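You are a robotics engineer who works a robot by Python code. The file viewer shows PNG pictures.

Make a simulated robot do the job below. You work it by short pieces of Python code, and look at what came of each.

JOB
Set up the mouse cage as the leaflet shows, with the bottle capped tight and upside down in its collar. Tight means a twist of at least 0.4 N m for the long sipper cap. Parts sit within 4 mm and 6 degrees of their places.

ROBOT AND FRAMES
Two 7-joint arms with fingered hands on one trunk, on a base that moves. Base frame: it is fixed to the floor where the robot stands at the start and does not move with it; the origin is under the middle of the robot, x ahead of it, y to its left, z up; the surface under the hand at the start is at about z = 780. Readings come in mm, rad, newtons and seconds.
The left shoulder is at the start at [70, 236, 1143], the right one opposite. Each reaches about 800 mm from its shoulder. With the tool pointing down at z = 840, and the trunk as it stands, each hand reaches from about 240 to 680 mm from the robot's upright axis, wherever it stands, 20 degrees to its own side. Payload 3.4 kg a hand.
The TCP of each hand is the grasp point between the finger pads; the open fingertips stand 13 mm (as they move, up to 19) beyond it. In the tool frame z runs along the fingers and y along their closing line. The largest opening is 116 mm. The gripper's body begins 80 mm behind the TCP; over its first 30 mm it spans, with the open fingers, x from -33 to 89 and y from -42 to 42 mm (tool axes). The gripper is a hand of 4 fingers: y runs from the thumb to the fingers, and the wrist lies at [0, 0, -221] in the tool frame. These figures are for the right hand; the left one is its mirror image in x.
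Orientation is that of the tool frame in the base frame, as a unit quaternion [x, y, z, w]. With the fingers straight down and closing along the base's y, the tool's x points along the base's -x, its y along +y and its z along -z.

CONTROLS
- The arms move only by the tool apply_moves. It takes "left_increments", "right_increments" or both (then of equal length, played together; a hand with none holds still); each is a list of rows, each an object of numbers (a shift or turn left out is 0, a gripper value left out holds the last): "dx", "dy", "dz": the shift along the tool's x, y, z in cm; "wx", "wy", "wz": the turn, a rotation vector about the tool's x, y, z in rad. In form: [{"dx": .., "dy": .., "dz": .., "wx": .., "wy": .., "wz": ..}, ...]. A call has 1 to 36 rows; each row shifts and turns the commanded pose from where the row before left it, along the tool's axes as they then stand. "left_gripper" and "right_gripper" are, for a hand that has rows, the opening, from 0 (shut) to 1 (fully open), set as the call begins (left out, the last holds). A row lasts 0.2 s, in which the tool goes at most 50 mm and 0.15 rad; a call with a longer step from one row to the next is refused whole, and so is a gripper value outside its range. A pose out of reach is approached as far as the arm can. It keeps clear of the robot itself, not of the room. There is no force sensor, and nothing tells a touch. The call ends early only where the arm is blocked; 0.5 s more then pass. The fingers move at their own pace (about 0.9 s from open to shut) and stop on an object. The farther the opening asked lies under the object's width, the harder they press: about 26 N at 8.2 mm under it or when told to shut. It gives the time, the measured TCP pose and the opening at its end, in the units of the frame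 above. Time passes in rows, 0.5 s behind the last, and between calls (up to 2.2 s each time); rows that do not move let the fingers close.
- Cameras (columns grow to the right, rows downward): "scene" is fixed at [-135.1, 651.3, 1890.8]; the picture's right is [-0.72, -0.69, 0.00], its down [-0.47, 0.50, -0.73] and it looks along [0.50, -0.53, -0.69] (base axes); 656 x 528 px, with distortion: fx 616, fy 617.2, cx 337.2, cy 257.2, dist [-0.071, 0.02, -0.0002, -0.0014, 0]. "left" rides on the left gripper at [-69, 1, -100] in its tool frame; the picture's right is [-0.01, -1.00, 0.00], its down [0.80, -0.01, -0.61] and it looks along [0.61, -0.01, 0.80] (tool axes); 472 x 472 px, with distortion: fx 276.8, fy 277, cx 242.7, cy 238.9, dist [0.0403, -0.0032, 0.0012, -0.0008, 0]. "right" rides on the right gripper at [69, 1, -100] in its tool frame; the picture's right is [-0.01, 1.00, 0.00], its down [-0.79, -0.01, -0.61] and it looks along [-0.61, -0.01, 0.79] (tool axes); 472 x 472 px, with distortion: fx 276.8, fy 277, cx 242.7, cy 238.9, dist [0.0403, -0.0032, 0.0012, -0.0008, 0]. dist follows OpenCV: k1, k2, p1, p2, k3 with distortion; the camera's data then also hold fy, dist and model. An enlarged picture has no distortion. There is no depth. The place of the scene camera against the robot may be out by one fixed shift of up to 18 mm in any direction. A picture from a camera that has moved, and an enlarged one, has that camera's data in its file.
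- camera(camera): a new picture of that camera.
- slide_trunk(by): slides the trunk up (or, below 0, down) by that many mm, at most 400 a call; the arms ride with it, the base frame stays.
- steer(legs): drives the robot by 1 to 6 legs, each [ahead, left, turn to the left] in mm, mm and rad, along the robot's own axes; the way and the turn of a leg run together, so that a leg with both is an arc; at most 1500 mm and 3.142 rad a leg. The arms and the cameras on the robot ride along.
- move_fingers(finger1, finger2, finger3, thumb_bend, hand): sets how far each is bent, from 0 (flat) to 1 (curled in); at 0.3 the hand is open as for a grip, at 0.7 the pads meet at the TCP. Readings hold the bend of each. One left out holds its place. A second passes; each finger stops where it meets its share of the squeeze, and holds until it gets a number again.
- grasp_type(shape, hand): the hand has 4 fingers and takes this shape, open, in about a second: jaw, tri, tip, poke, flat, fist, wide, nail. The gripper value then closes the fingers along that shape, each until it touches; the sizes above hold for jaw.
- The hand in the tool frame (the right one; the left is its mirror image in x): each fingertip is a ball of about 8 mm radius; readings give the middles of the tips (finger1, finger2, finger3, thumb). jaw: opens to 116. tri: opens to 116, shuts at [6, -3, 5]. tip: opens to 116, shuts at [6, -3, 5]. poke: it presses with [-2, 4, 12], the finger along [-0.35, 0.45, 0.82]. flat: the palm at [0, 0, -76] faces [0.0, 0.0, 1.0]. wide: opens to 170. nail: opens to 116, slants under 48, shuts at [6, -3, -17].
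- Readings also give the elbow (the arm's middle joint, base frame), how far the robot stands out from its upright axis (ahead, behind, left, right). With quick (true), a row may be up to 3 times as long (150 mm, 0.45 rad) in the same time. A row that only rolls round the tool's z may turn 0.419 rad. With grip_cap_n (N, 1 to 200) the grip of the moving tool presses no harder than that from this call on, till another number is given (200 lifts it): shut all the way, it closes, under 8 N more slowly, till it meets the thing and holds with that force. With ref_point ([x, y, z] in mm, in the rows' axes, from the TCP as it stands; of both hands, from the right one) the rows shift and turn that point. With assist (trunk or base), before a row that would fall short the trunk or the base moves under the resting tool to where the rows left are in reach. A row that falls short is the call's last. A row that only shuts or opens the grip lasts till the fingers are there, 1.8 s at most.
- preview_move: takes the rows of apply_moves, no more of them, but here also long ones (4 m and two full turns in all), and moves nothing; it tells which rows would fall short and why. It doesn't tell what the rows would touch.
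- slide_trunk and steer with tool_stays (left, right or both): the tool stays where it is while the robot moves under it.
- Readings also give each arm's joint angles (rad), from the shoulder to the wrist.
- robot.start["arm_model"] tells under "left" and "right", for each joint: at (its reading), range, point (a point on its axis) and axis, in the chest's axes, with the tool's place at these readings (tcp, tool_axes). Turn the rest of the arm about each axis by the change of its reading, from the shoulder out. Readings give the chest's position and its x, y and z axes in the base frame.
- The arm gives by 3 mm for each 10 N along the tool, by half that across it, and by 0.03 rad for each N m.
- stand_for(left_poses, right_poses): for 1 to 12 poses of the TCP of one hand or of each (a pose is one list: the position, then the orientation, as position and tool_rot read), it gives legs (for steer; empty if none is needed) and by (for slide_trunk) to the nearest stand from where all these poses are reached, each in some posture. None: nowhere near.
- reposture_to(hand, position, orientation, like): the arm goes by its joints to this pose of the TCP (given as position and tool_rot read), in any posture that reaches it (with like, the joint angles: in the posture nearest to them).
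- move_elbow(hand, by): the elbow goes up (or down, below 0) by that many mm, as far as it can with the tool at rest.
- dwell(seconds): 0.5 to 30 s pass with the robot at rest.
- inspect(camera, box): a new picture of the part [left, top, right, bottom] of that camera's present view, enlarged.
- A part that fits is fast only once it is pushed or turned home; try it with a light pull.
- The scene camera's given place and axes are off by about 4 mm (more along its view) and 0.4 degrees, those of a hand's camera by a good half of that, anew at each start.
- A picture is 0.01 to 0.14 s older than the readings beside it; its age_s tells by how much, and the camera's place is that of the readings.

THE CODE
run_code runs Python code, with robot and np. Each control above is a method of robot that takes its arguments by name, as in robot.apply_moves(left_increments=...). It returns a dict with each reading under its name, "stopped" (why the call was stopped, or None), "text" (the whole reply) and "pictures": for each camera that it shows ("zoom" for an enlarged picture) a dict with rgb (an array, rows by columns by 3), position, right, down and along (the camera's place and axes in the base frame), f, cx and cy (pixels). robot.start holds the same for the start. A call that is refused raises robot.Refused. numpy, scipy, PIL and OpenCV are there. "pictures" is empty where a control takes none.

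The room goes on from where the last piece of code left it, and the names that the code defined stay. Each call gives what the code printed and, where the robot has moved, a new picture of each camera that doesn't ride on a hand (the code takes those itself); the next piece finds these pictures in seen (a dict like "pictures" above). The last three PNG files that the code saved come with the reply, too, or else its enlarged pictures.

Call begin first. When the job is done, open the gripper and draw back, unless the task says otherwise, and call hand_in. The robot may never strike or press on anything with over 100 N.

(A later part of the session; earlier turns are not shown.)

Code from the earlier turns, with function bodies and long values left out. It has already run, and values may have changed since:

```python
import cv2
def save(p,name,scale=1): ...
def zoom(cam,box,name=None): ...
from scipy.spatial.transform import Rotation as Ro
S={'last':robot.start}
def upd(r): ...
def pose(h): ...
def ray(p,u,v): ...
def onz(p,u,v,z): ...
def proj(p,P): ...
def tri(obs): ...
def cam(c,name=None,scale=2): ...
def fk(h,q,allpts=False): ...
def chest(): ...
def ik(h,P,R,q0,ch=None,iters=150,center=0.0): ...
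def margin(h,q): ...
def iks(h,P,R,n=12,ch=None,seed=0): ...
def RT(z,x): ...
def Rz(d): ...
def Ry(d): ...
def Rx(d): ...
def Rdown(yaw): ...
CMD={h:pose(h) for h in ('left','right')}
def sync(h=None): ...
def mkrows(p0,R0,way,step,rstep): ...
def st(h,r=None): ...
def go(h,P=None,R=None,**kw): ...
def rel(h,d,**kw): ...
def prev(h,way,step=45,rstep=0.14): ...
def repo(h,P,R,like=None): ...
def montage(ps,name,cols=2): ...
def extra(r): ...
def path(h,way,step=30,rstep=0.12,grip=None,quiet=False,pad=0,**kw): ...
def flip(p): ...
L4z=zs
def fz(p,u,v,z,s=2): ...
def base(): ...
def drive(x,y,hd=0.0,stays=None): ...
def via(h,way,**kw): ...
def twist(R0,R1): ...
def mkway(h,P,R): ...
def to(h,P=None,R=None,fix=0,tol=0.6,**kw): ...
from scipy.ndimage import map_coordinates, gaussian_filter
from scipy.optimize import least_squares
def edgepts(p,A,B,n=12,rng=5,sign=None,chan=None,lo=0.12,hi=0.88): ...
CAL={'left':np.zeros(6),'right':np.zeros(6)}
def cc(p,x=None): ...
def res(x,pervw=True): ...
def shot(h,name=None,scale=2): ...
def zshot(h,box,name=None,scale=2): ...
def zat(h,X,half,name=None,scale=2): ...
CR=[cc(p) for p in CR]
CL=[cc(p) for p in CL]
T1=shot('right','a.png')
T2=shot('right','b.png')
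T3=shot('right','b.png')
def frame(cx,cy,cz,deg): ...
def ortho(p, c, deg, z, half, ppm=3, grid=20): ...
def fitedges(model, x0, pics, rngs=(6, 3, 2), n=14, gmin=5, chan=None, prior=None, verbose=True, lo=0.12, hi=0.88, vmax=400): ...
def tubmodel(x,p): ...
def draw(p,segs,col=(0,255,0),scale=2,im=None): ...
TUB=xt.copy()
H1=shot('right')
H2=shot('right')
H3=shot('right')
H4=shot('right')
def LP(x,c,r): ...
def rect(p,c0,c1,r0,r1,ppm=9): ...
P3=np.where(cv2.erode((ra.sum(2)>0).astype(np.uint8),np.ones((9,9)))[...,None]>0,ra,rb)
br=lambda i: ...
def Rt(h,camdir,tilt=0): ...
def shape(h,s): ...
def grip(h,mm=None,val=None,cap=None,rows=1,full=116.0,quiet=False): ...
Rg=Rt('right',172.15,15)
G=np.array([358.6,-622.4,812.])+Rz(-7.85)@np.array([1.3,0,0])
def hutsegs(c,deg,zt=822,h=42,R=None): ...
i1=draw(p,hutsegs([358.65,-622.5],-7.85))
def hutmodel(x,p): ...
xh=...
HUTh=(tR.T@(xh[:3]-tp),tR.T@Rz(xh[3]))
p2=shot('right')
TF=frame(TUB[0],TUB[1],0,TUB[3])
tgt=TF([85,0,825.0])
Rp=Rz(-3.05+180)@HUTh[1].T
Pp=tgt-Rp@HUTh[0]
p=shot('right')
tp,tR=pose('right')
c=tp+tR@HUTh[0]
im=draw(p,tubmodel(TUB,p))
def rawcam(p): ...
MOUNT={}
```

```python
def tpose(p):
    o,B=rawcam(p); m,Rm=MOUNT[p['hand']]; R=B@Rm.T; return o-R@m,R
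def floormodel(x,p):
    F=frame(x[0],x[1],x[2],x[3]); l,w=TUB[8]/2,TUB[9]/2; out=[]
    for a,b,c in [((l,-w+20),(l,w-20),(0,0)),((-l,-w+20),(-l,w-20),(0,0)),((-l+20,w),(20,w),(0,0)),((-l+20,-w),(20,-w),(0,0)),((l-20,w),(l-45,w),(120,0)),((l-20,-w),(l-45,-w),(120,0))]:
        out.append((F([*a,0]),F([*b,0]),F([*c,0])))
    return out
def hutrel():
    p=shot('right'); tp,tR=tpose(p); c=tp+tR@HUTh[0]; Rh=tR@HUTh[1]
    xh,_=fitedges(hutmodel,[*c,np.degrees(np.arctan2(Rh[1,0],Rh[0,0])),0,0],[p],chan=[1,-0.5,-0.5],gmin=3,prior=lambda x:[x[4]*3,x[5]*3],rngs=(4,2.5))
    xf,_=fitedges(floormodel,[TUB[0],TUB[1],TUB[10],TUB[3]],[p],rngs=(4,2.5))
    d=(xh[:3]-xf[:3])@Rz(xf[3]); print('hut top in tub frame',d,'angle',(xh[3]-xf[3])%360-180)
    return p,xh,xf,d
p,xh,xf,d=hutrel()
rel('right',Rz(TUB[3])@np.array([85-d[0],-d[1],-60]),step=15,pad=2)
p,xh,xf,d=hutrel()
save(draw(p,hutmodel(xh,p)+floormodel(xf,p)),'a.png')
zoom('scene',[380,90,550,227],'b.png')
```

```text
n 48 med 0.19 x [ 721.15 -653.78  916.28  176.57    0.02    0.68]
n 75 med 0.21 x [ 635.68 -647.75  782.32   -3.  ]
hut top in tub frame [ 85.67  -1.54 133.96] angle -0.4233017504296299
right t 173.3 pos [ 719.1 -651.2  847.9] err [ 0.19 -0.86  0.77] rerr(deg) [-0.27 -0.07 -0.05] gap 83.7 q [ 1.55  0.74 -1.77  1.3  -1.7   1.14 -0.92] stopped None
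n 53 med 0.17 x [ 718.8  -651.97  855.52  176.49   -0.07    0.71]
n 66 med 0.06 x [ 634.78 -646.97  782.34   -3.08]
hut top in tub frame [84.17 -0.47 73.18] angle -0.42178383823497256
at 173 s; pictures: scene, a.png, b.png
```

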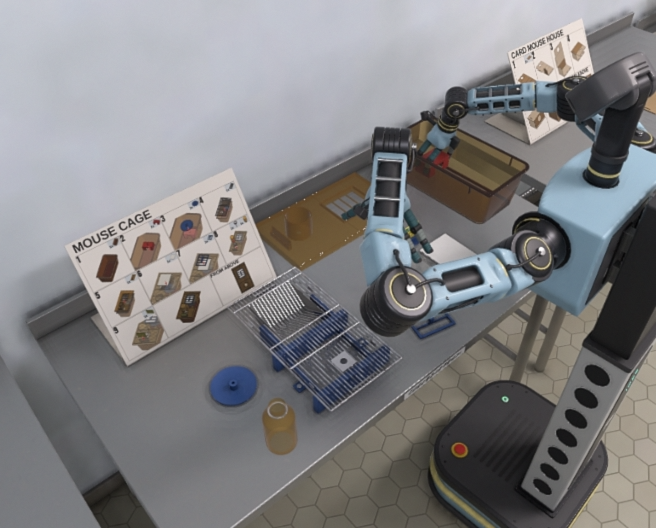

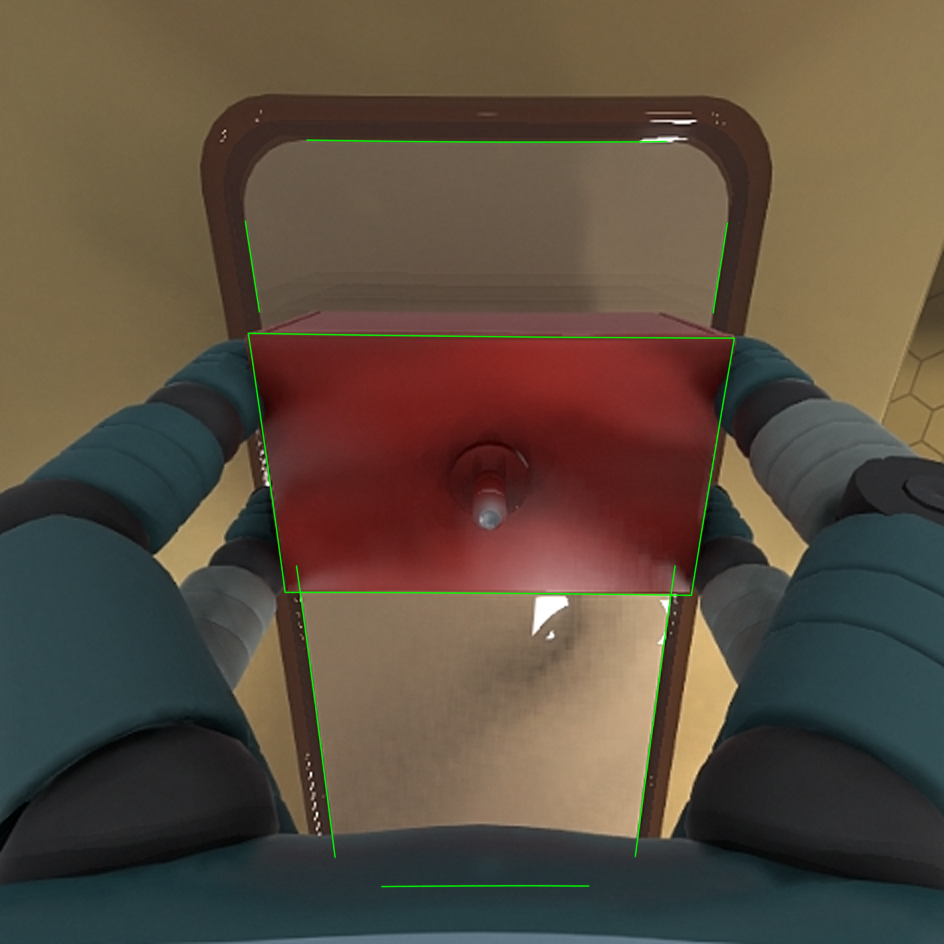

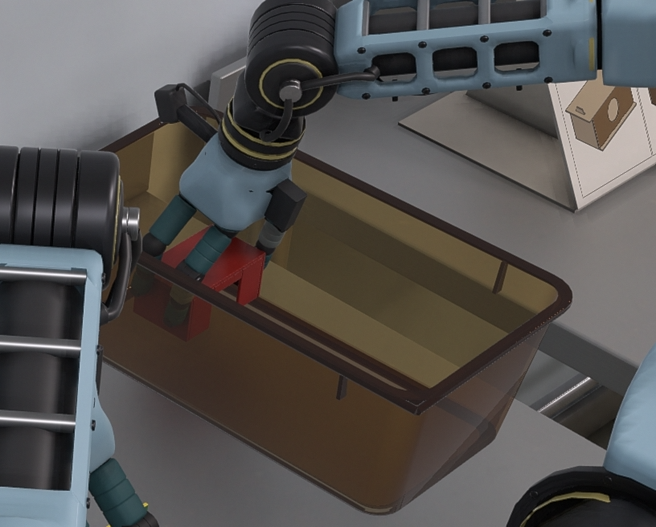

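```python
go('right',CMD['right'][0]+Rz(TUB[3])@np.array([85-d[0],-d[1],-26]),Rz(0.4)@CMD['right'][1],step=10,pad=2)
p,xh,xf,d=hutrel()
rel('right',Rz(TUB[3])@np.array([85-d[0],-d[1],-3]),step=2,pad=2)
p,xh,xf,d=hutrel()
for i in range(2):
    rel('right',[0,0,-1.5],step=2,pad=2)
    p,xh,xf,d=hutrel()
save(draw(p,hutmodel(xh,p)+floormodel(xf,p)),'a.png')
```

```text
right t 174.4 pos [ 718.9 -650.5  821.9] err [-0.86 -0.59  0.77] rerr(deg) [-0.2   0.04 -0.09] gap 83.7 q [ 1.5   0.72 -1.78  1.26 -1.71  1.09 -0.93] stopped None
n 49 med 0.2 x [ 718.53 -651.29  830.55  177.03   -0.06    1.4 ]
n 58 med 0.04 x [ 633.86 -647.23  783.73   -2.99]
hut top in tub frame [84.76  0.35 46.81] angle 0.02038066881223699
right t 175.3 pos [ 720.  -652.   817.6] err [ 0.01 -1.72 -0.53] rerr(deg) [-0.2  -0.07 -0.09] gap 83.7 q [ 1.49  0.71 -1.78  1.25 -1.71  1.08 -0.94] stopped None
n 47 med 0.2 x [ 720.6  -652.99  826.53  176.99   -0.07    1.58]
n 56 med 0.06 x [ 635.43 -648.04  783.14   -3.  ]
hut top in tub frame [85.31 -0.48 43.39] angle -0.0038469639426921276
right t 176.0 pos [ 720.  -650.2  816. ] err [ 0.01  0.08 -0.63] rerr(deg) [-0.2  -0.07 -0.09] gap 83.7 q [ 1.49  0.71 -1.78  1.25 -1.71  1.08 -0.94] stopped None
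n 48 med 0.24 x [ 721.24 -651.72  825.37  176.92   -0.02    1.92]
n 56 med 0.04 x [ 635.74 -647.51  782.93   -3.1 ]
hut top in tub frame [85.6   0.42 42.44] angle 0.019655607519183604
right t 176.7 pos [ 720.  -650.3  815.8] err [ 0.01 -0.02  0.67] rerr(deg) [-0.09 -0.08 -0.07] gap 83.6 q [ 1.49  0.71 -1.78  1.24 -1.71  1.08 -0.94] stopped None
n 46 med 0.23 x [ 721.29 -651.81  825.32  177.04    0.01    1.99]
n 56 med 0.05 x [ 635.68 -647.55  782.95   -3.09]
hut top in tub frame [85.71  0.37 42.37] angle 0.13329350397182793
at 177 s; pictures: scene, a.png
```

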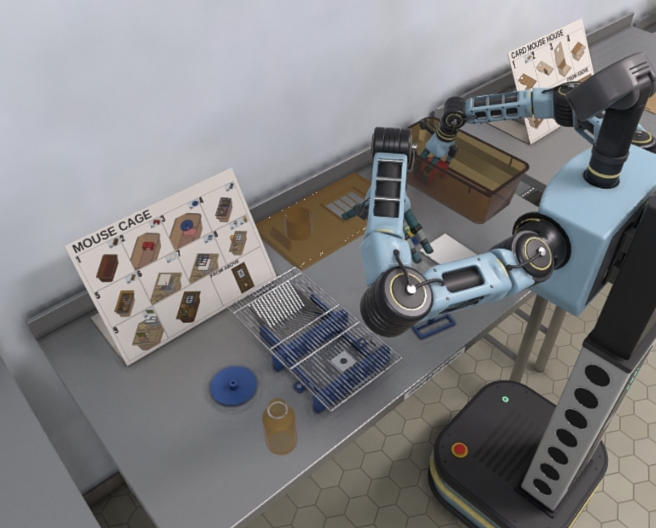

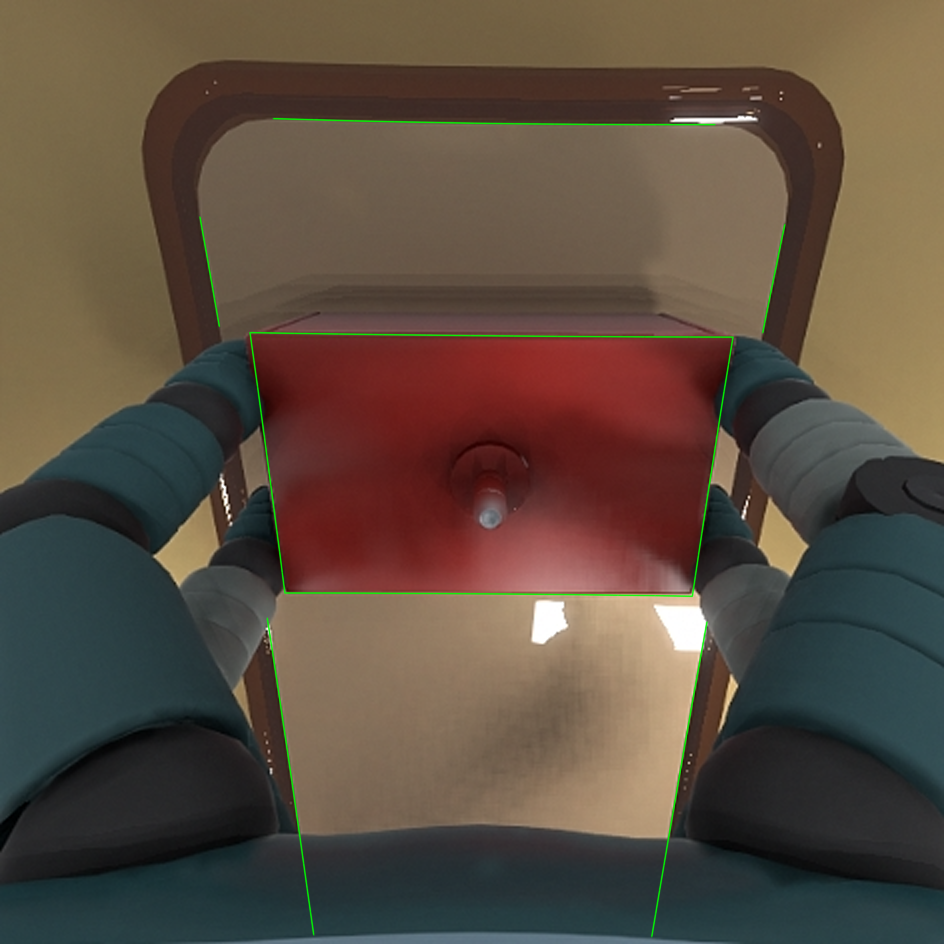

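```python
rel('right',[0,0,0.8],step=2,quiet=True)
grip('right',100,rows=2)
rel('right',[0,0,50],step=10,pad=2)
def hutmeas(h='right'):
    p=shot(h)
    xh,_=fitedges(hutmodel,[*TF([85.5,0.3,825.0]),177,0,0],[p],chan=[1,-0.5,-0.5],gmin=3,prior=lambda x:[x[4]*30,x[5]*30],rngs=(4,2.5))
    xf,_=fitedges(floormodel,[TUB[0],TUB[1],TUB[10],TUB[3]],[p],rngs=(4,2.5))
    d=(xh[:3]-xf[:3])@Rz(xf[3]); print('hut top in tub frame',d,'angle',(xh[3]-xf[3])%360-180)
    return p,xh,xf,d
p,xh,xf,d=hutmeas(); i1=draw(p,hutmodel(xh,p)+floormodel(xf,p))
rel('right',[0,0,50],step=20,pad=2)
p,xh,xf,d=hutmeas(); montage([i1,draw(p,hutmodel(xh,p)+floormodel(xf,p))],'a.png')
rel('right',[-60,0,110],step=30)
```

```text
right gap 101.1 bend [0.35, 0.35, 0.36, 0.35] tips [[18.9, 58.7, 4.9], [-18.7, 58.0, 5.3], [-19.3, -57.8, 4.6], [19.3, -59.3, 4.8]] pos [720.0, -650.8, 817.5] {} None
right t 179.9 pos [ 719.3 -648.5  867.5] err [-0.69  1.78  1.57] rerr(deg) [-0.22 -0.07  0.02] gap 100.8 q [ 1.57  0.74 -1.75  1.31 -1.69  1.18 -0.93] stopped None
n 56 med 0.16 x [ 720.1  -649.9   825.75  177.38   -0.      0.  ]
n 69 med 0.05 x [ 634.66 -645.83  782.41   -3.04]
hut top in tub frame [85.53  0.47 43.35] angle 0.4181555758742661
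right t 181.1 pos [ 720.8 -649.1  915.4] err [ 0.81  1.18 -0.53] rerr(deg) [-0.22 -0.07  0.02] gap 100.8 q [ 1.65  0.75 -1.71  1.32 -1.66  1.28 -0.95] stopped None
n 56 med 0.03 x [ 720.9  -651.84  826.58  177.29   -0.      0.  ]
n 83 med 0.21 x [ 635.85 -647.94  782.32   -3.02]
hut top in tub frame [85.14  0.59 44.26] angle 0.31344786302588545
right t 182.6 pos [ 657.7 -647.9 1026.6] err [-2.29  2.38  0.67] rerr(deg) [-0.32 -0.3  -0.1 ] gap 100.8 q [ 1.84  0.92 -1.63  1.62 -1.58  1.52 -0.84] stopped None
at 183 s; pictures: scene, a.png
```

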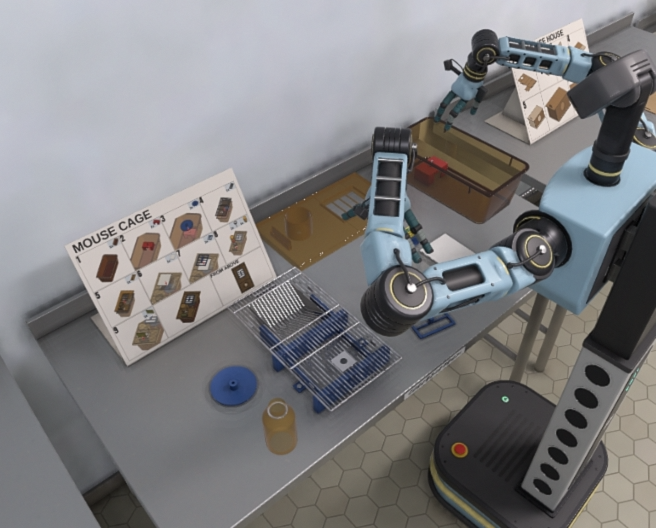

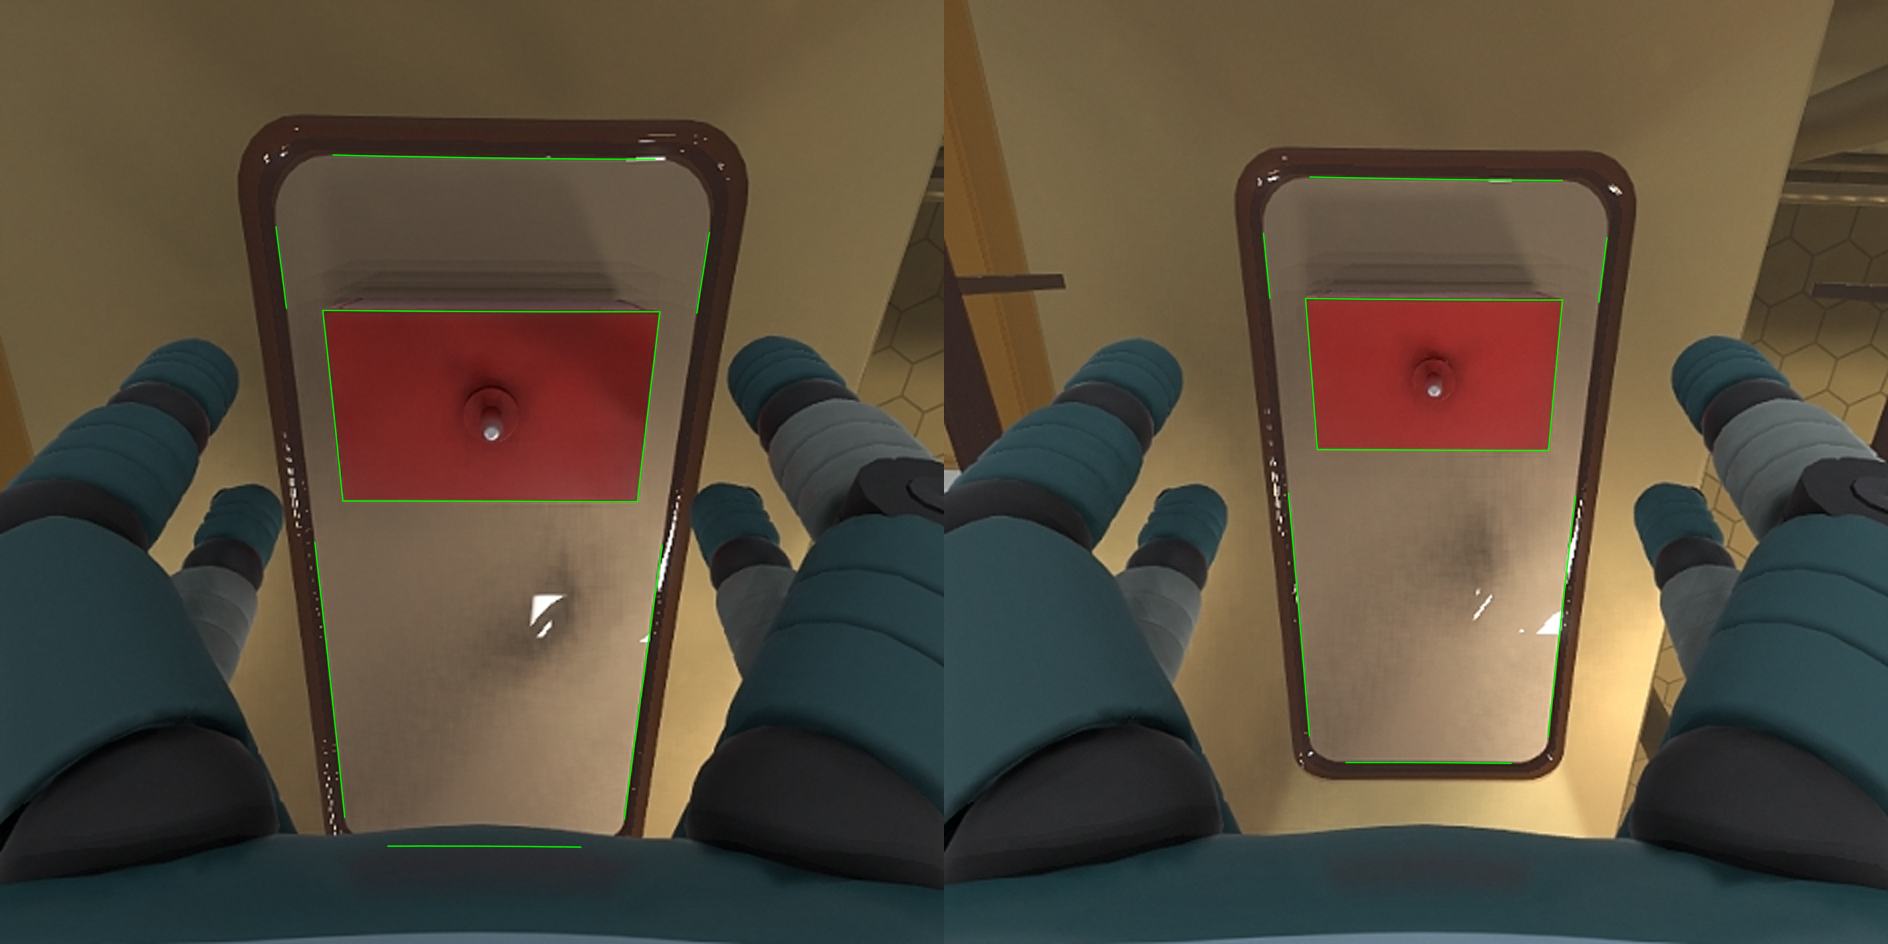

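```python
def ocam(x,P):
    az,el,s,u0,v0=x[:5]; a,e=np.radians([az,el]); P=np.atleast_2d(P)
    r=np.array([np.sin(a),-np.cos(a),0]); up=np.array([np.cos(a)*np.sin(e),np.sin(a)*np.sin(e),np.cos(e)])
    return np.stack([u0+s*(P@r),v0-s*(P@up)],1)
def lmodel(x):
    hx,hy,hl,hw,hh=x[5:10]; Z=132.5
    E=[((20,102,Z),(120,102,Z)),((187,30,Z),(187,-60,Z))]
    c=lambda sx,sy,z:(hx+sx*hw/2,hy+sy*hl/2,z)
    E+=[(c(-1,1,hh),c(-1,-1,hh)),(c(-1,-1,hh),c(1,-1,hh)),(c(-1,1,hh),c(-1,1,0)),(c(-1,-1,hh),c(-1,-1,0)),(c(1,-1,hh),c(1,-1,0)),(c(-1,1,0),c(-1,0.45,0)),(c(-1,-1,0),c(-1,-0.45,0)),(c(1,-1,hh),c(1,-0.2,hh)),(c(-1,1,hh),c(0,1,hh))]
    return [(np.array(a,float),np.array(b,float)) for a,b in E]
x0=np.array([35,47.3,3.91,0,0,85,0,90,56,41]); x0[3:5]=np.array([619.5,767.5])-ocam(x0,[85,0,41])[0]
g=gaussian_filter(P3.astype(float).mean(2),1.0); xx=x0.copy()
for it in range(2):
    ob=[]
    for e,(A,B) in enumerate(lmodel(xx)):
        a,b=ocam(xx,[A,B]); d=(b-a)/np.linalg.norm(b-a); nn=np.array([-d[1],d[0]])
        for t in np.linspace(0.15,0.85,12):
            c=a+(b-a)*t; ss=np.arange(-8,8.1,0.25); pr=map_coordinates(g,[c[1]+ss*nn[1],c[0]+ss*nn[0]],order=1); i=np.argmin(pr)
            if 2<i<len(ss)-3 and c[1]>256: ob.append((e,c+nn*ss[i]))
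    def rs(x):
        E=[ocam(x,[A,B]) for A,B in lmodel(x)]; r=[]
        for e,c in ob:
            a,b=E[e]; d=(b-a)/np.linalg.norm(b-a); r.append((c-a)@np.array([-d[1],d[0]]))
        return np.r_[r,(x[7]-90)*20]
    s=least_squares(rs,xx,loss='soft_l1'); xx=s.x; print(xx,np.median(np.abs(s.fun)))
im=br(P3).copy(); Z=132.5
E=lmodel(xx)+[((-100,-102,Z),(170,-102,Z)),((-100,-92.5,Z),(170,-92.5,Z)),((177.7,-80,Z),(177.7,80,Z)),((-100,92.5,Z),(170,92.5,Z)),((-100,69.4,0),(154,69.4,0)),((154,-69.4,0),(154,69.4,0))]
for A,B in E:
    a,b=ocam(xx,[A,B]); cv2.line(im,tuple(np.round(a).astype(int)),tuple(np.round(b).astype(int)),(0,255,0),1,cv2.LINE_AA)
save(im,'a.png')
```

```text
[  35.11   47.73    3.91  429.89 1082.05   85.91    1.25   90.     56.55   41.86] 0.3860202030771269
[  35.12   47.69    3.91  429.9  1081.81   85.91    1.23   90.     56.61   41.83] 0.44603956652690613
at 183 s; pictures: a.png
```

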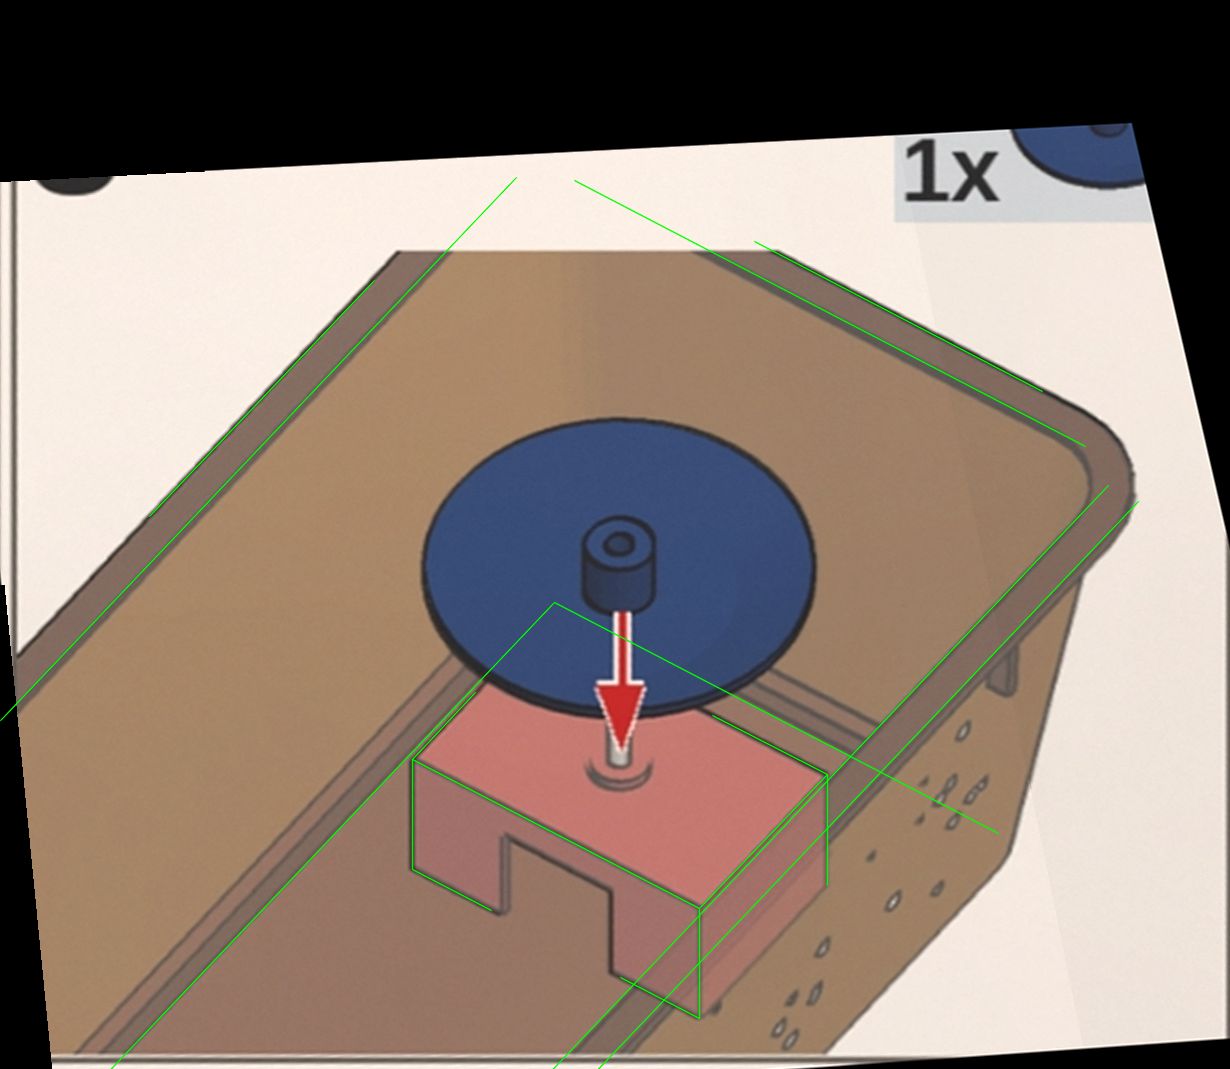

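```python
to('right',[520,-600,1050],Rt('right',-3,15),step=40)
ims=[]
for s in ('tri','tip'):
    shape('right',s); print(s,S['last']['right_fingertips'])
    for mm in (60,35,18):
        grip('right',mm,cap=200); 
        if mm!=60: ims.append(shot('right'))
montage(ims,'a.png',2)
```

```text
right t 183.9 pos [ 523.4 -599.7 1051.6] err [3.4 0.3 1.6] rerr(deg) [-0.29 -0.05 -0.04] gap 100.8 q [ 1.97  1.11 -1.57  2.18 -1.46  1.65 -0.45] stopped None
tri [[18.8, 66.8, 5.3], [-20.0, 66.0, 4.9], [-18.8, -66.2, 5.0], [19.1, -66.0, 5.3]]
right gap 59.2 bend [0.5, 0.5, 0.5, 0.5] tips [[18.5, 37.1, 4.7], [-18.5, 36.2, 5.1], [-19.7, -37.9, 5.2], [19.2, -38.1, 5.1]] pos [523.3, -600.0, 1051.3] {} None
right gap 34.1 bend [0.59, 0.58, 0.59, 0.58] tips [[18.7, 24.7, 5.5], [-19.1, 25.1, 4.7], [-18.6, -24.9, 5.3], [19.4, -25.6, 3.5]] pos [523.3, -600.0, 1051.3] {} None
right gap 17.5 bend [0.64, 0.64, 0.64, 0.64] tips [[18.0, 16.3, 5.6], [-19.4, 15.9, 4.8], [-19.3, -17.0, 4.9], [19.3, -17.7, 5.4]] pos [523.3, -600.0, 1051.3] {} None
tip [[19.5, 63.6, 5.4], [-19.4, 64.7, 5.5], [-19.0, -63.9, 5.0], [20.0, -64.5, 5.1]]
right gap 58.9 bend [0.5, 0.5, 0.5, 0.5] tips [[18.6, 36.5, 5.4], [-18.9, 36.6, 4.9], [-19.5, -37.4, 5.2], [19.7, -38.8, 5.1]] pos [523.3, -600.0, 1051.3] {} None
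right gap 34.7 bend [0.59, 0.59, 0.59, 0.58] tips [[18.9, 25.6, 4.1], [-19.6, 24.7, 4.7], [-19.3, -25.0, 3.8], [18.5, -25.7, 5.3]] pos [523.3, -600.0, 1051.3] {} None
right gap 18.3 bend [0.65, 0.65, 0.65, 0.64] tips [[19.1, 15.1, 3.8], [-19.2, 15.7, 3.4], [-18.7, -15.7, 4.0], [18.3, -17.1, 4.7]] pos [523.3, -600.0, 1051.3] {} None
at 194 s; pictures: scene, a.png
```

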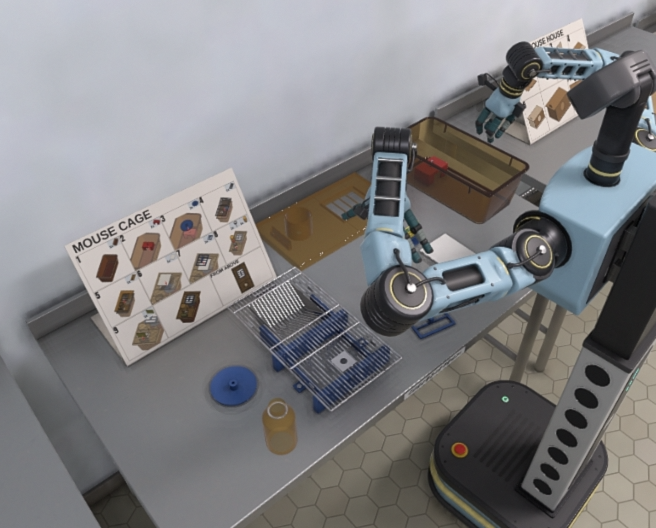

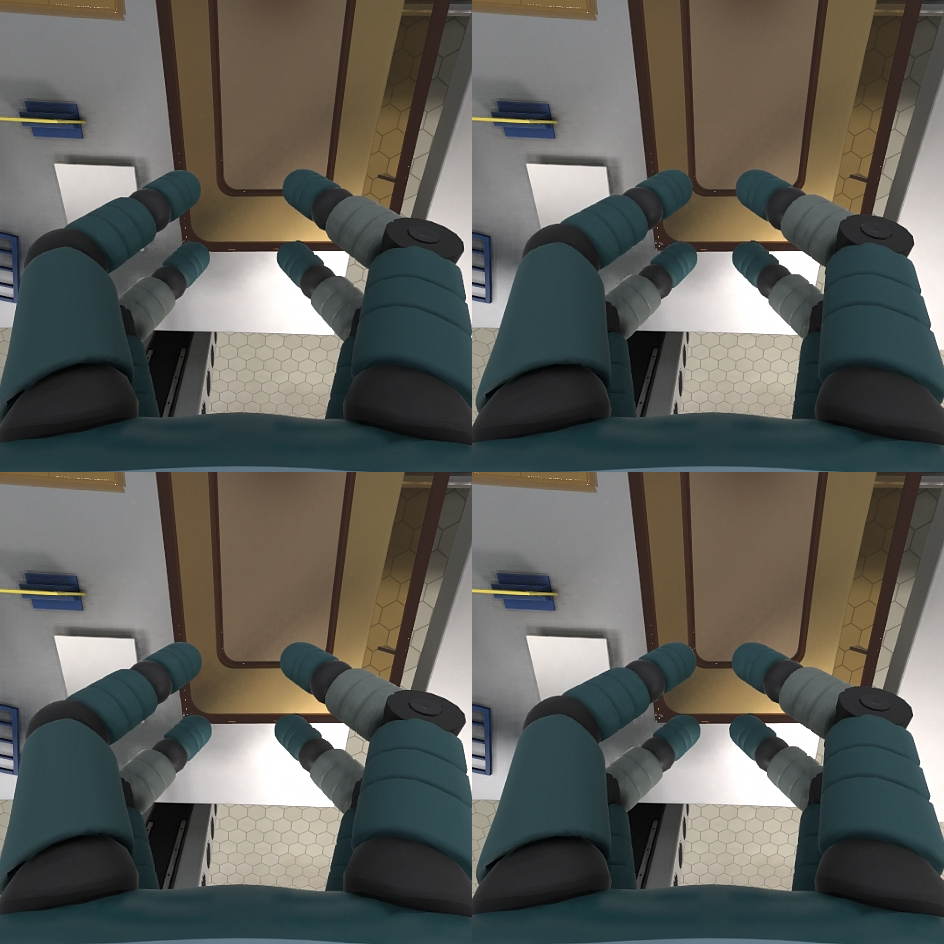

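```python
shape('right','jaw'); grip('right',116,quiet=True)
to('right',[480,-560,1050],Rdown(270),step=45)
drive(40,220)
DISC=np.array([558.6,253,790.])
to('right',[500,200,900],Rdown(215),step=40,pad=2)
D1=shot('right'); D1z=zat('right',DISC,90)
to('right',[520,170,880],Rt('right',262,-25),step=40,pad=2)
D2=shot('right'); D2z=zat('right',DISC,90)
montage([D1,D2,D1z,D2z],'a.png')
```

```text
right t 198.7 pos [ 476.9 -561.9 1049.3] err [-3.1 -1.9 -0.7] rerr(deg) [ 0.08  0.24 -0.16] gap 115.3 q [ 2.04  0.96 -1.64  2.1  -1.18  1.71  1.15] stopped None
base [ 33.5  221.3    0.02] stopped None {} out [454.0, 263.0, 564.0, 506.0]
left [ 371.3  512.  1062.5]
right [ 415.3   44.8 1049.8]
right t 205.0 pos [500.4 200.7 901.3] err [0.4 0.7 1.3] rerr(deg) [ 0.29 -0.15 -0.09] gap 115.3 q [ 1.75  0.33 -1.85  1.59 -1.4   1.35  2.2 ] stopped None
right t 207.1 pos [520.2 167.3 878.8] err [ 0.2 -2.7 -1.2] rerr(deg) [-0.04  0.06 -0.12] gap 115.3 q [ 1.57  0.72 -1.75  1.76 -1.43  0.99  1.14] stopped None
at 207 s; pictures: scene, a.png
```

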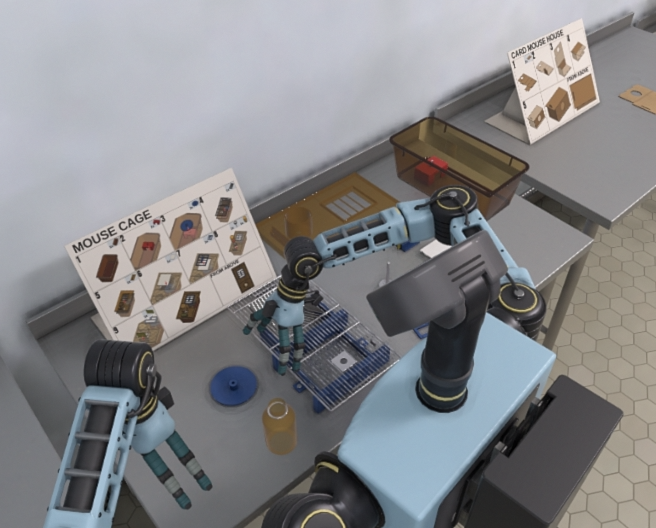

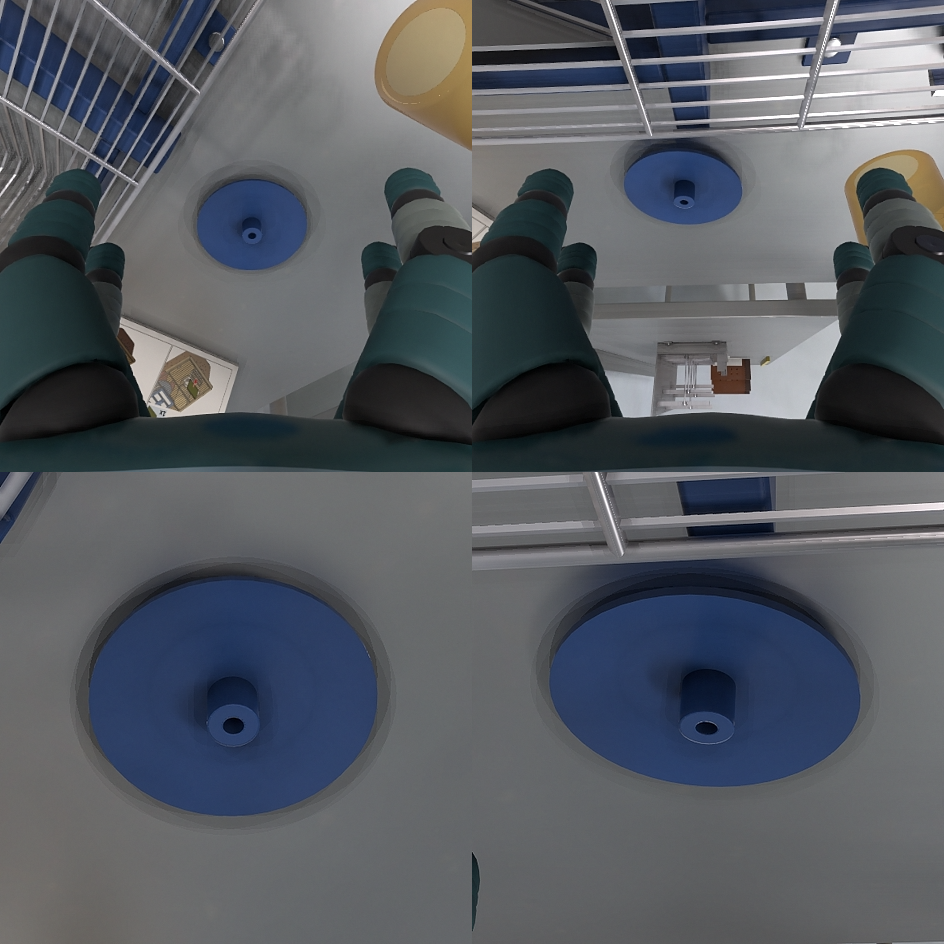

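```python
def circ(c,r,n=32,R=None,br=None,a0=0,a1=360):
    out=[]; R=np.eye(3) if R is None else R; c=np.array(c,float)
    for a in np.radians(np.linspace(a0,a1,n,endpoint=(a1-a0)!=360)):
        u=R@np.array([np.cos(a),np.sin(a),0]); t=R@np.array([-np.sin(a),np.cos(a),0]); L=abs(r)*np.pi/n*(a1-a0)/360
        out.append((c+r*u-L*t,c+r*u+L*t,None if br is None else c+(r+br)*u))
    return out
def camdir(p,c): d=p['position']-np.array(c); return np.degrees(np.arctan2(d[1],d[0]))
def discmodel(x,p):
    cx,cy,zr,r,zh,rh,ro,zb=x; a=camdir(p,[cx,cy,0])
    return circ([cx,cy,zr],r,24,a0=a+95,a1=a+265)+circ([cx,cy,zr],r,10,a0=a-50,a1=a+50,br=-1)+circ([cx,cy,zh],rh,16,br=-1)+circ([cx,cy,zh],ro,12,br=1)+circ([cx,cy,zb],rh,6,a0=a-60,a1=a+60,br=1)
print(tri([(D1z,233,253),(D2z,234,255)]))
L4zc=dict(L4z[2]); L4zc['hand']='left'; L4zc=cc(L4zc)
for p in (D1z,D2z,L4zc):
    pr=lambda x:[(x[3]-50)*30]
    xd,_=fitedges(discmodel,[559,252,786,50,799,9,3.5,783],[p],n=1,lo=0.5,hi=0.5,gmin=0.6,chan=[0,0,1],rngs=(8,4,2),prior=lambda x:[(x[3]-50)*30,(x[2]-786)*0.05])
xd,_=fitedges(discmodel,[559,252,786,50,799,9,3.5,783],[D1z,D2z,L4zc],n=1,lo=0.5,hi=0.5,gmin=0.6,chan=[0,0,1],rngs=(8,4,2))
montage([draw(p,discmodel(xd,p)) for p in (D1z,D2z,L4zc)],'a.png',3)
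```

```text
(array([558.94, 252.32, 799.29]), [0.7, 0.7])
n 67 med 0.1 x [560.19 252.95 790.58  50.   798.74   8.94   3.52 781.63]
n 68 med 0.04 x [558.43 252.51 790.98  50.   799.09   8.94   3.49 781.95]
n 65 med 0.1 x [559.64 258.13 794.77  50.   803.75   8.6    3.37 787.09]
n 192 med 0.28 x [559.62 252.22 791.78  49.84 799.82   8.84   3.49 782.68]
at 207 s; pictures: none, as the robot has not moved
```

```python
DC=np.array([559.0,252.5])
to('right',[550,235,890],Rdown(215),step=30)
to('right',[*DC,825],Rdown(215),step=20,fix=1,pad=1)
def discmodel2(x,p,R=None):
    c=np.array(x[:3]); R=Ro.from_rotvec(np.radians([x[3],x[4],0])).as_matrix(); a=camdir(p,c); n=R[:,2]
    return circ(c-8.2*n,50,24,R,a0=a+100,a1=a+260)+circ(c-8.2*n,50,14,R,a0=a-70,a1=a+70)+circ(c,8.95,16,R)+circ(c,3.5,12,R,br=1)
def discfit(p,c0,w=3):
    x,_=fitedges(discmodel2,[*c0,0,0],[p],n=1,lo=0.5,hi=0.5,gmin=0.8,chan=[-0.5,0,1],rngs=(5,3,1.5),prior=lambda x:[x[3]*w,x[4]*w]); return x
p=shot('right'); xd=discfit(p,[*DC,799]); tp,tR=tpose(p); print(tp,xd[:3]-tp)
d=xd[:3]-tp
rel('right',[d[0],d[1],d[2]-3],step=8,pad=2)
p=shot('right'); xd=discfit(p,[*DC,799]); tp,tR=tpose(p); print(tp,xd[:3]-tp)
save(draw(p,discmodel2(xd,p)),'a.png')
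zoom('scene',[180,340,290,430],'b.png')
```

```text
right t 209.4 pos [549.6 237.1 891.5] err [-0.4  2.1  1.5] rerr(deg) [-0.14  0.07 -0.09] gap 115.3 q [ 1.71  0.11 -1.85  1.22 -1.35  1.37  2.04] stopped None
right t 211.3 pos [557.9 250.7 825. ] err [-1.1 -1.8  0. ] rerr(deg) [-0.11 -0.03  0.17] gap 115.3 q [ 1.57  0.01 -1.91  1.05 -1.41  1.27  1.99] stopped None
n 66 med 0.18 x [560.21 253.24 798.52  -0.22   0.58]
[558.94 253.3  824.61] [  1.27  -0.05 -26.09]
right t 213.1 pos [560.3 251.9 796.6] err [ 0.03 -0.55  0.69] rerr(deg) [ 0.18 -0.18  0.28] gap 115.3 q [ 1.51 -0.02 -1.93  0.99 -1.43  1.23  1.97] stopped None
n 58 med 0.19 x [559.4  252.21 798.82  -0.79   0.51]
[560.   252.25 795.93] [-0.6  -0.05  2.88]
at 213 s; pictures: scene, a.png, b.png
```

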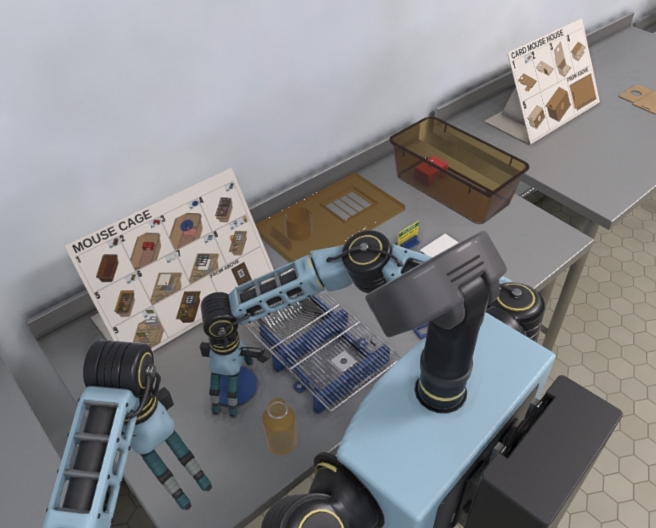

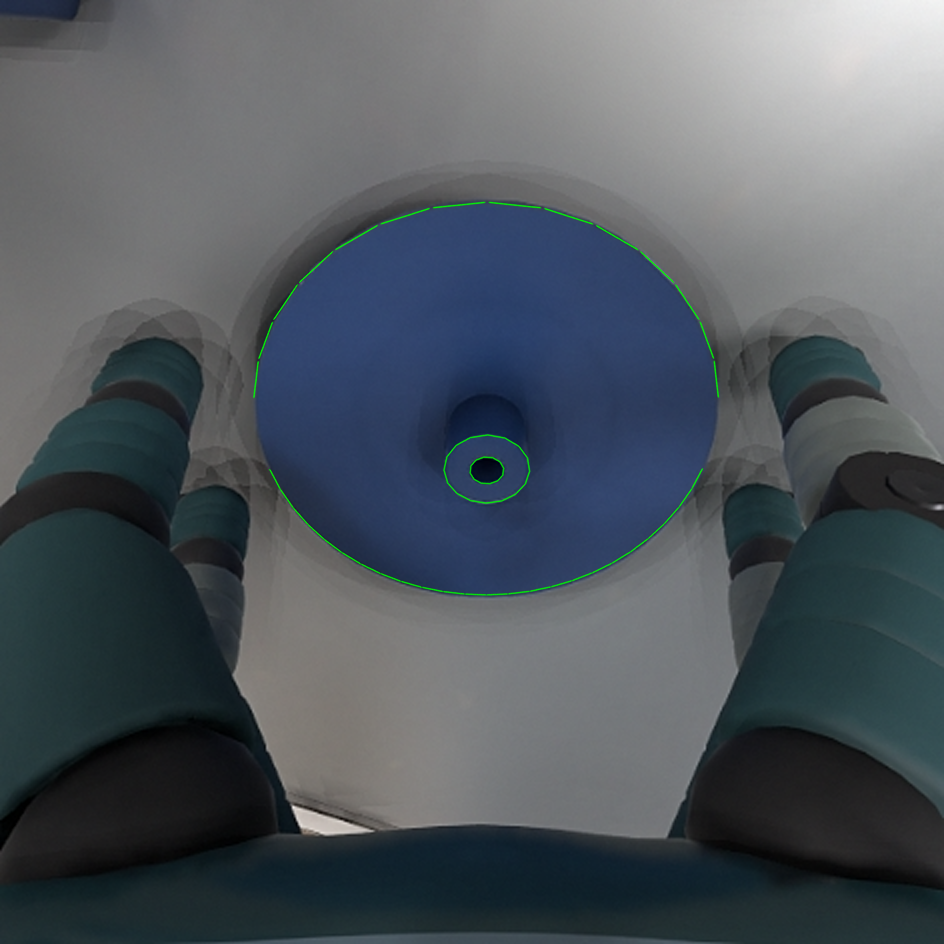

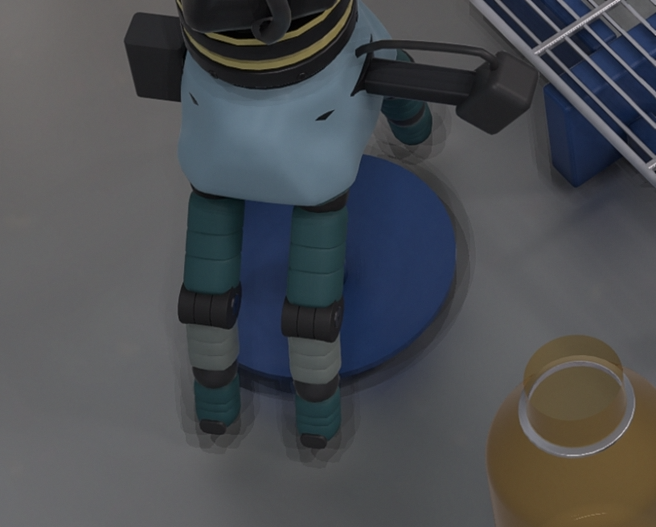

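```python
rel('right',[-0.5,0,-2.5],step=3,pad=2)
p=shot('right'); xd=discfit(p,[*DC,799]); tp,tR=tpose(p); print(tp,xd[:3]-tp)
grip('right',val=0,cap=7)
p=shot('right'); xd=discfit(p,[*DC,799],w=0.1); tp,tR=tpose(p); print(tp,xd[:3]-tp); i1=draw(p,discmodel2(xd,p))
d=xd[:3]-tp
rel('right',[0,0,30],step=6,pad=2)
p=shot('right'); tp,tR=tpose(p); xd=discfit(p,tp+d,w=0.1);  print(tp,xd[:3]-tp,S['last']['right_finger_gap'])
montage([i1,draw(p,discmodel2(xd,p))],'a.png')
```

```text
right t 213.9 pos [560.  251.5 793.8] err [ 0.23 -0.95  0.39] rerr(deg) [ 0.18 -0.18  0.28] gap 115.3 q [ 1.5  -0.02 -1.93  0.99 -1.43  1.22  1.97] stopped None
n 60 med 0.18 x [558.79 251.99 800.68  -0.87   0.29]
[558.92 251.24 794.97] [-0.14  0.75  5.71]
right gap 89.8 bend [0.4, 0.41, 0.4, 0.39] tips [[19.5, 51.6, 4.6], [-18.6, 51.4, 5.1], [-18.3, -52.5, 4.6], [19.4, -51.9, 5.0]] pos [560.1, 251.5, 794.0] {} None
n 58 med 0.19 x [559.35 250.83 800.65  -1.08   0.38]
[559.01 251.16 795.05] [ 0.34 -0.33  5.6 ]
right t 217.1 pos [559.6 250.  823.5] err [-0.17 -2.45  0.09] rerr(deg) [ 0.18 -0.18  0.28] gap 89.5 q [ 1.56  0.02 -1.91  1.06 -1.41  1.27  1.99] stopped None
n 56 med 0.18 x [558.84 249.17 828.97  -0.19   0.17]
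[558.85 249.78 822.82] [-0.01 -0.62  6.14] 89.5
at 217 s; pictures: scene, a.png
```

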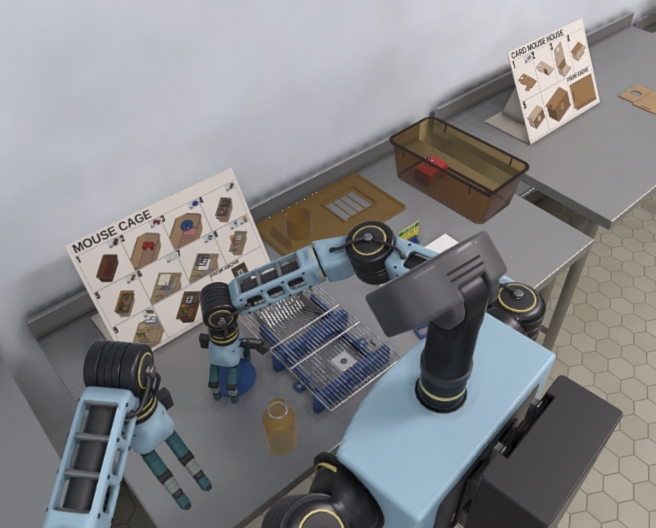

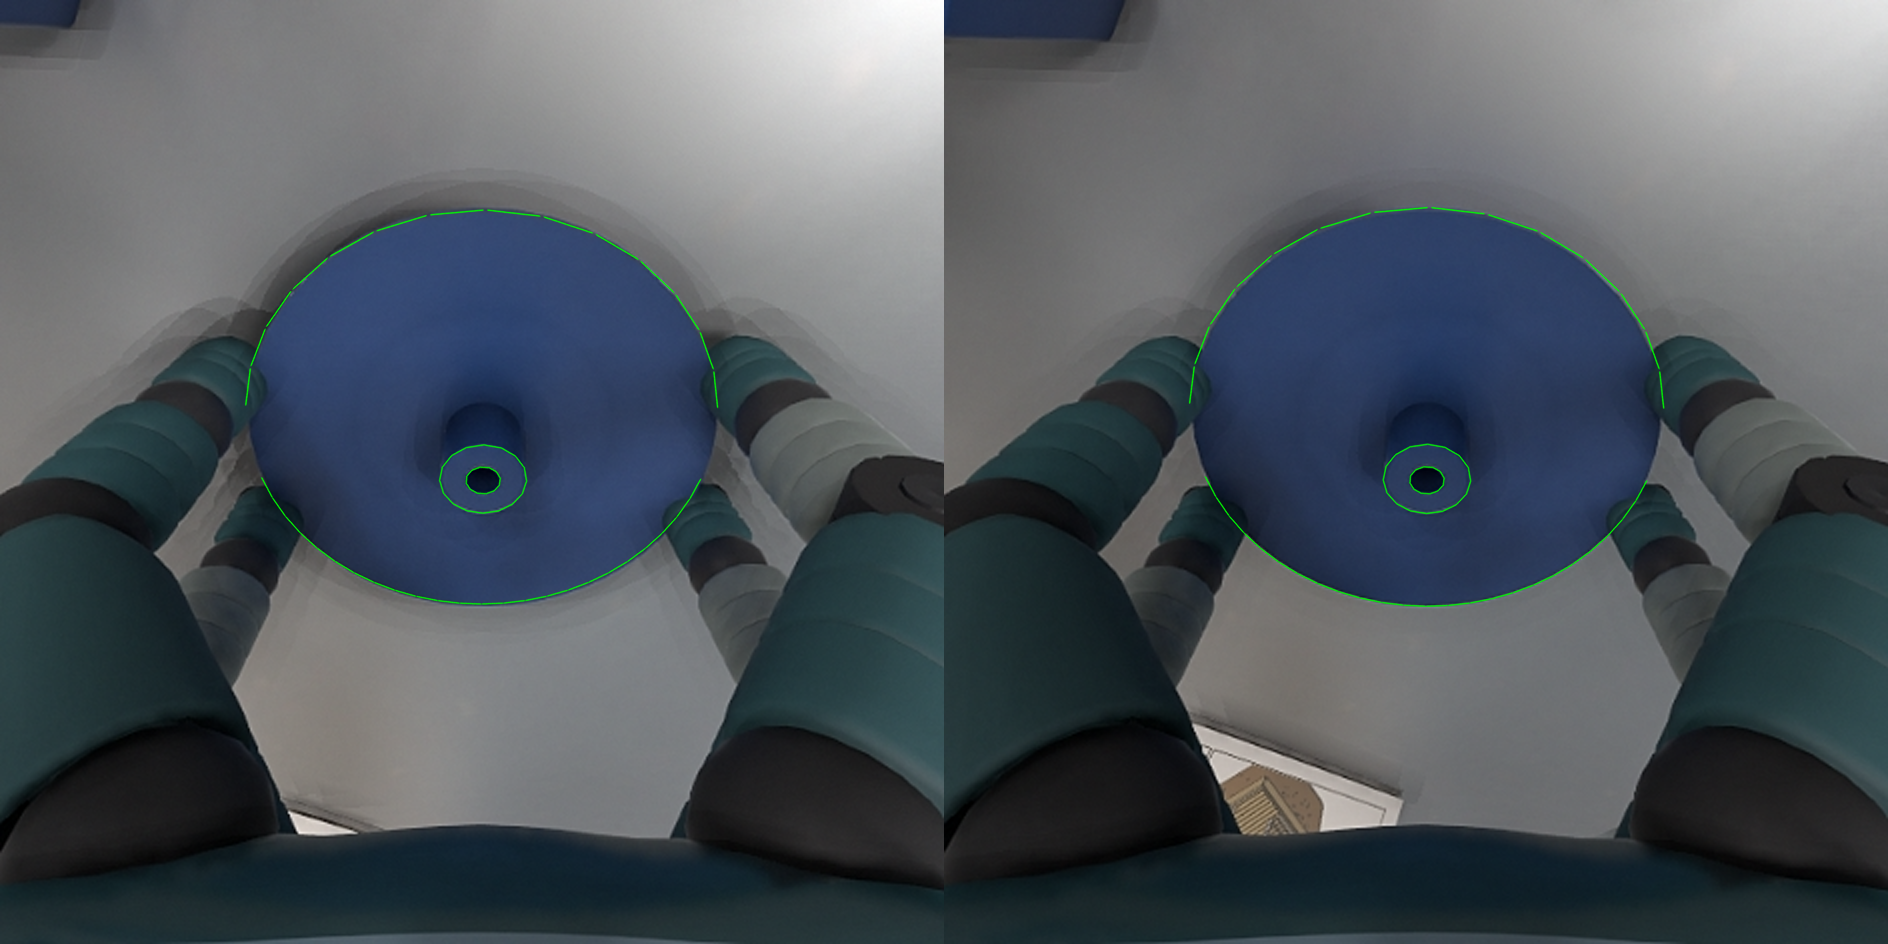

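```python
DISCh=tR.T@(xd[:3]-tp); print(DISCh)
via('right',[([555,245,990],Rdown(215)),([450,0,1010],Rdown(195))],step=30)
drive(140,-380)
p=shot('right','a.png'); tp,tR=tpose(p); xd=discfit(p,tp+tR@DISCh,w=0.1); print(tR.T@(xd[:3]-tp),S['last']['right_finger_gap'])
```

```text
[ 0.33 -0.49 -6.15]
right t 220.8 pos [ 448.8    0.5 1011.6] err [-1.2  0.5  1.6] rerr(deg) [0.08 0.24 0.06] gap 89.4 q [ 2.04  1.06 -1.8   2.05 -1.29  1.63  2.3 ] stopped None
base [ 139.9  -380.7    -0.01] stopped None {} out [458.0, 263.0, 563.0, 529.0]
left [ 483.   -98.7 1062.7]
right [ 548.1 -610.2 1010.1]
n 58 med 0.14 x [ 547.51 -610.29 1017.44   -0.08    0.24]
[ 0.2  -0.42 -6.05] 89.9
at 225 s; pictures: scene, a.png
```

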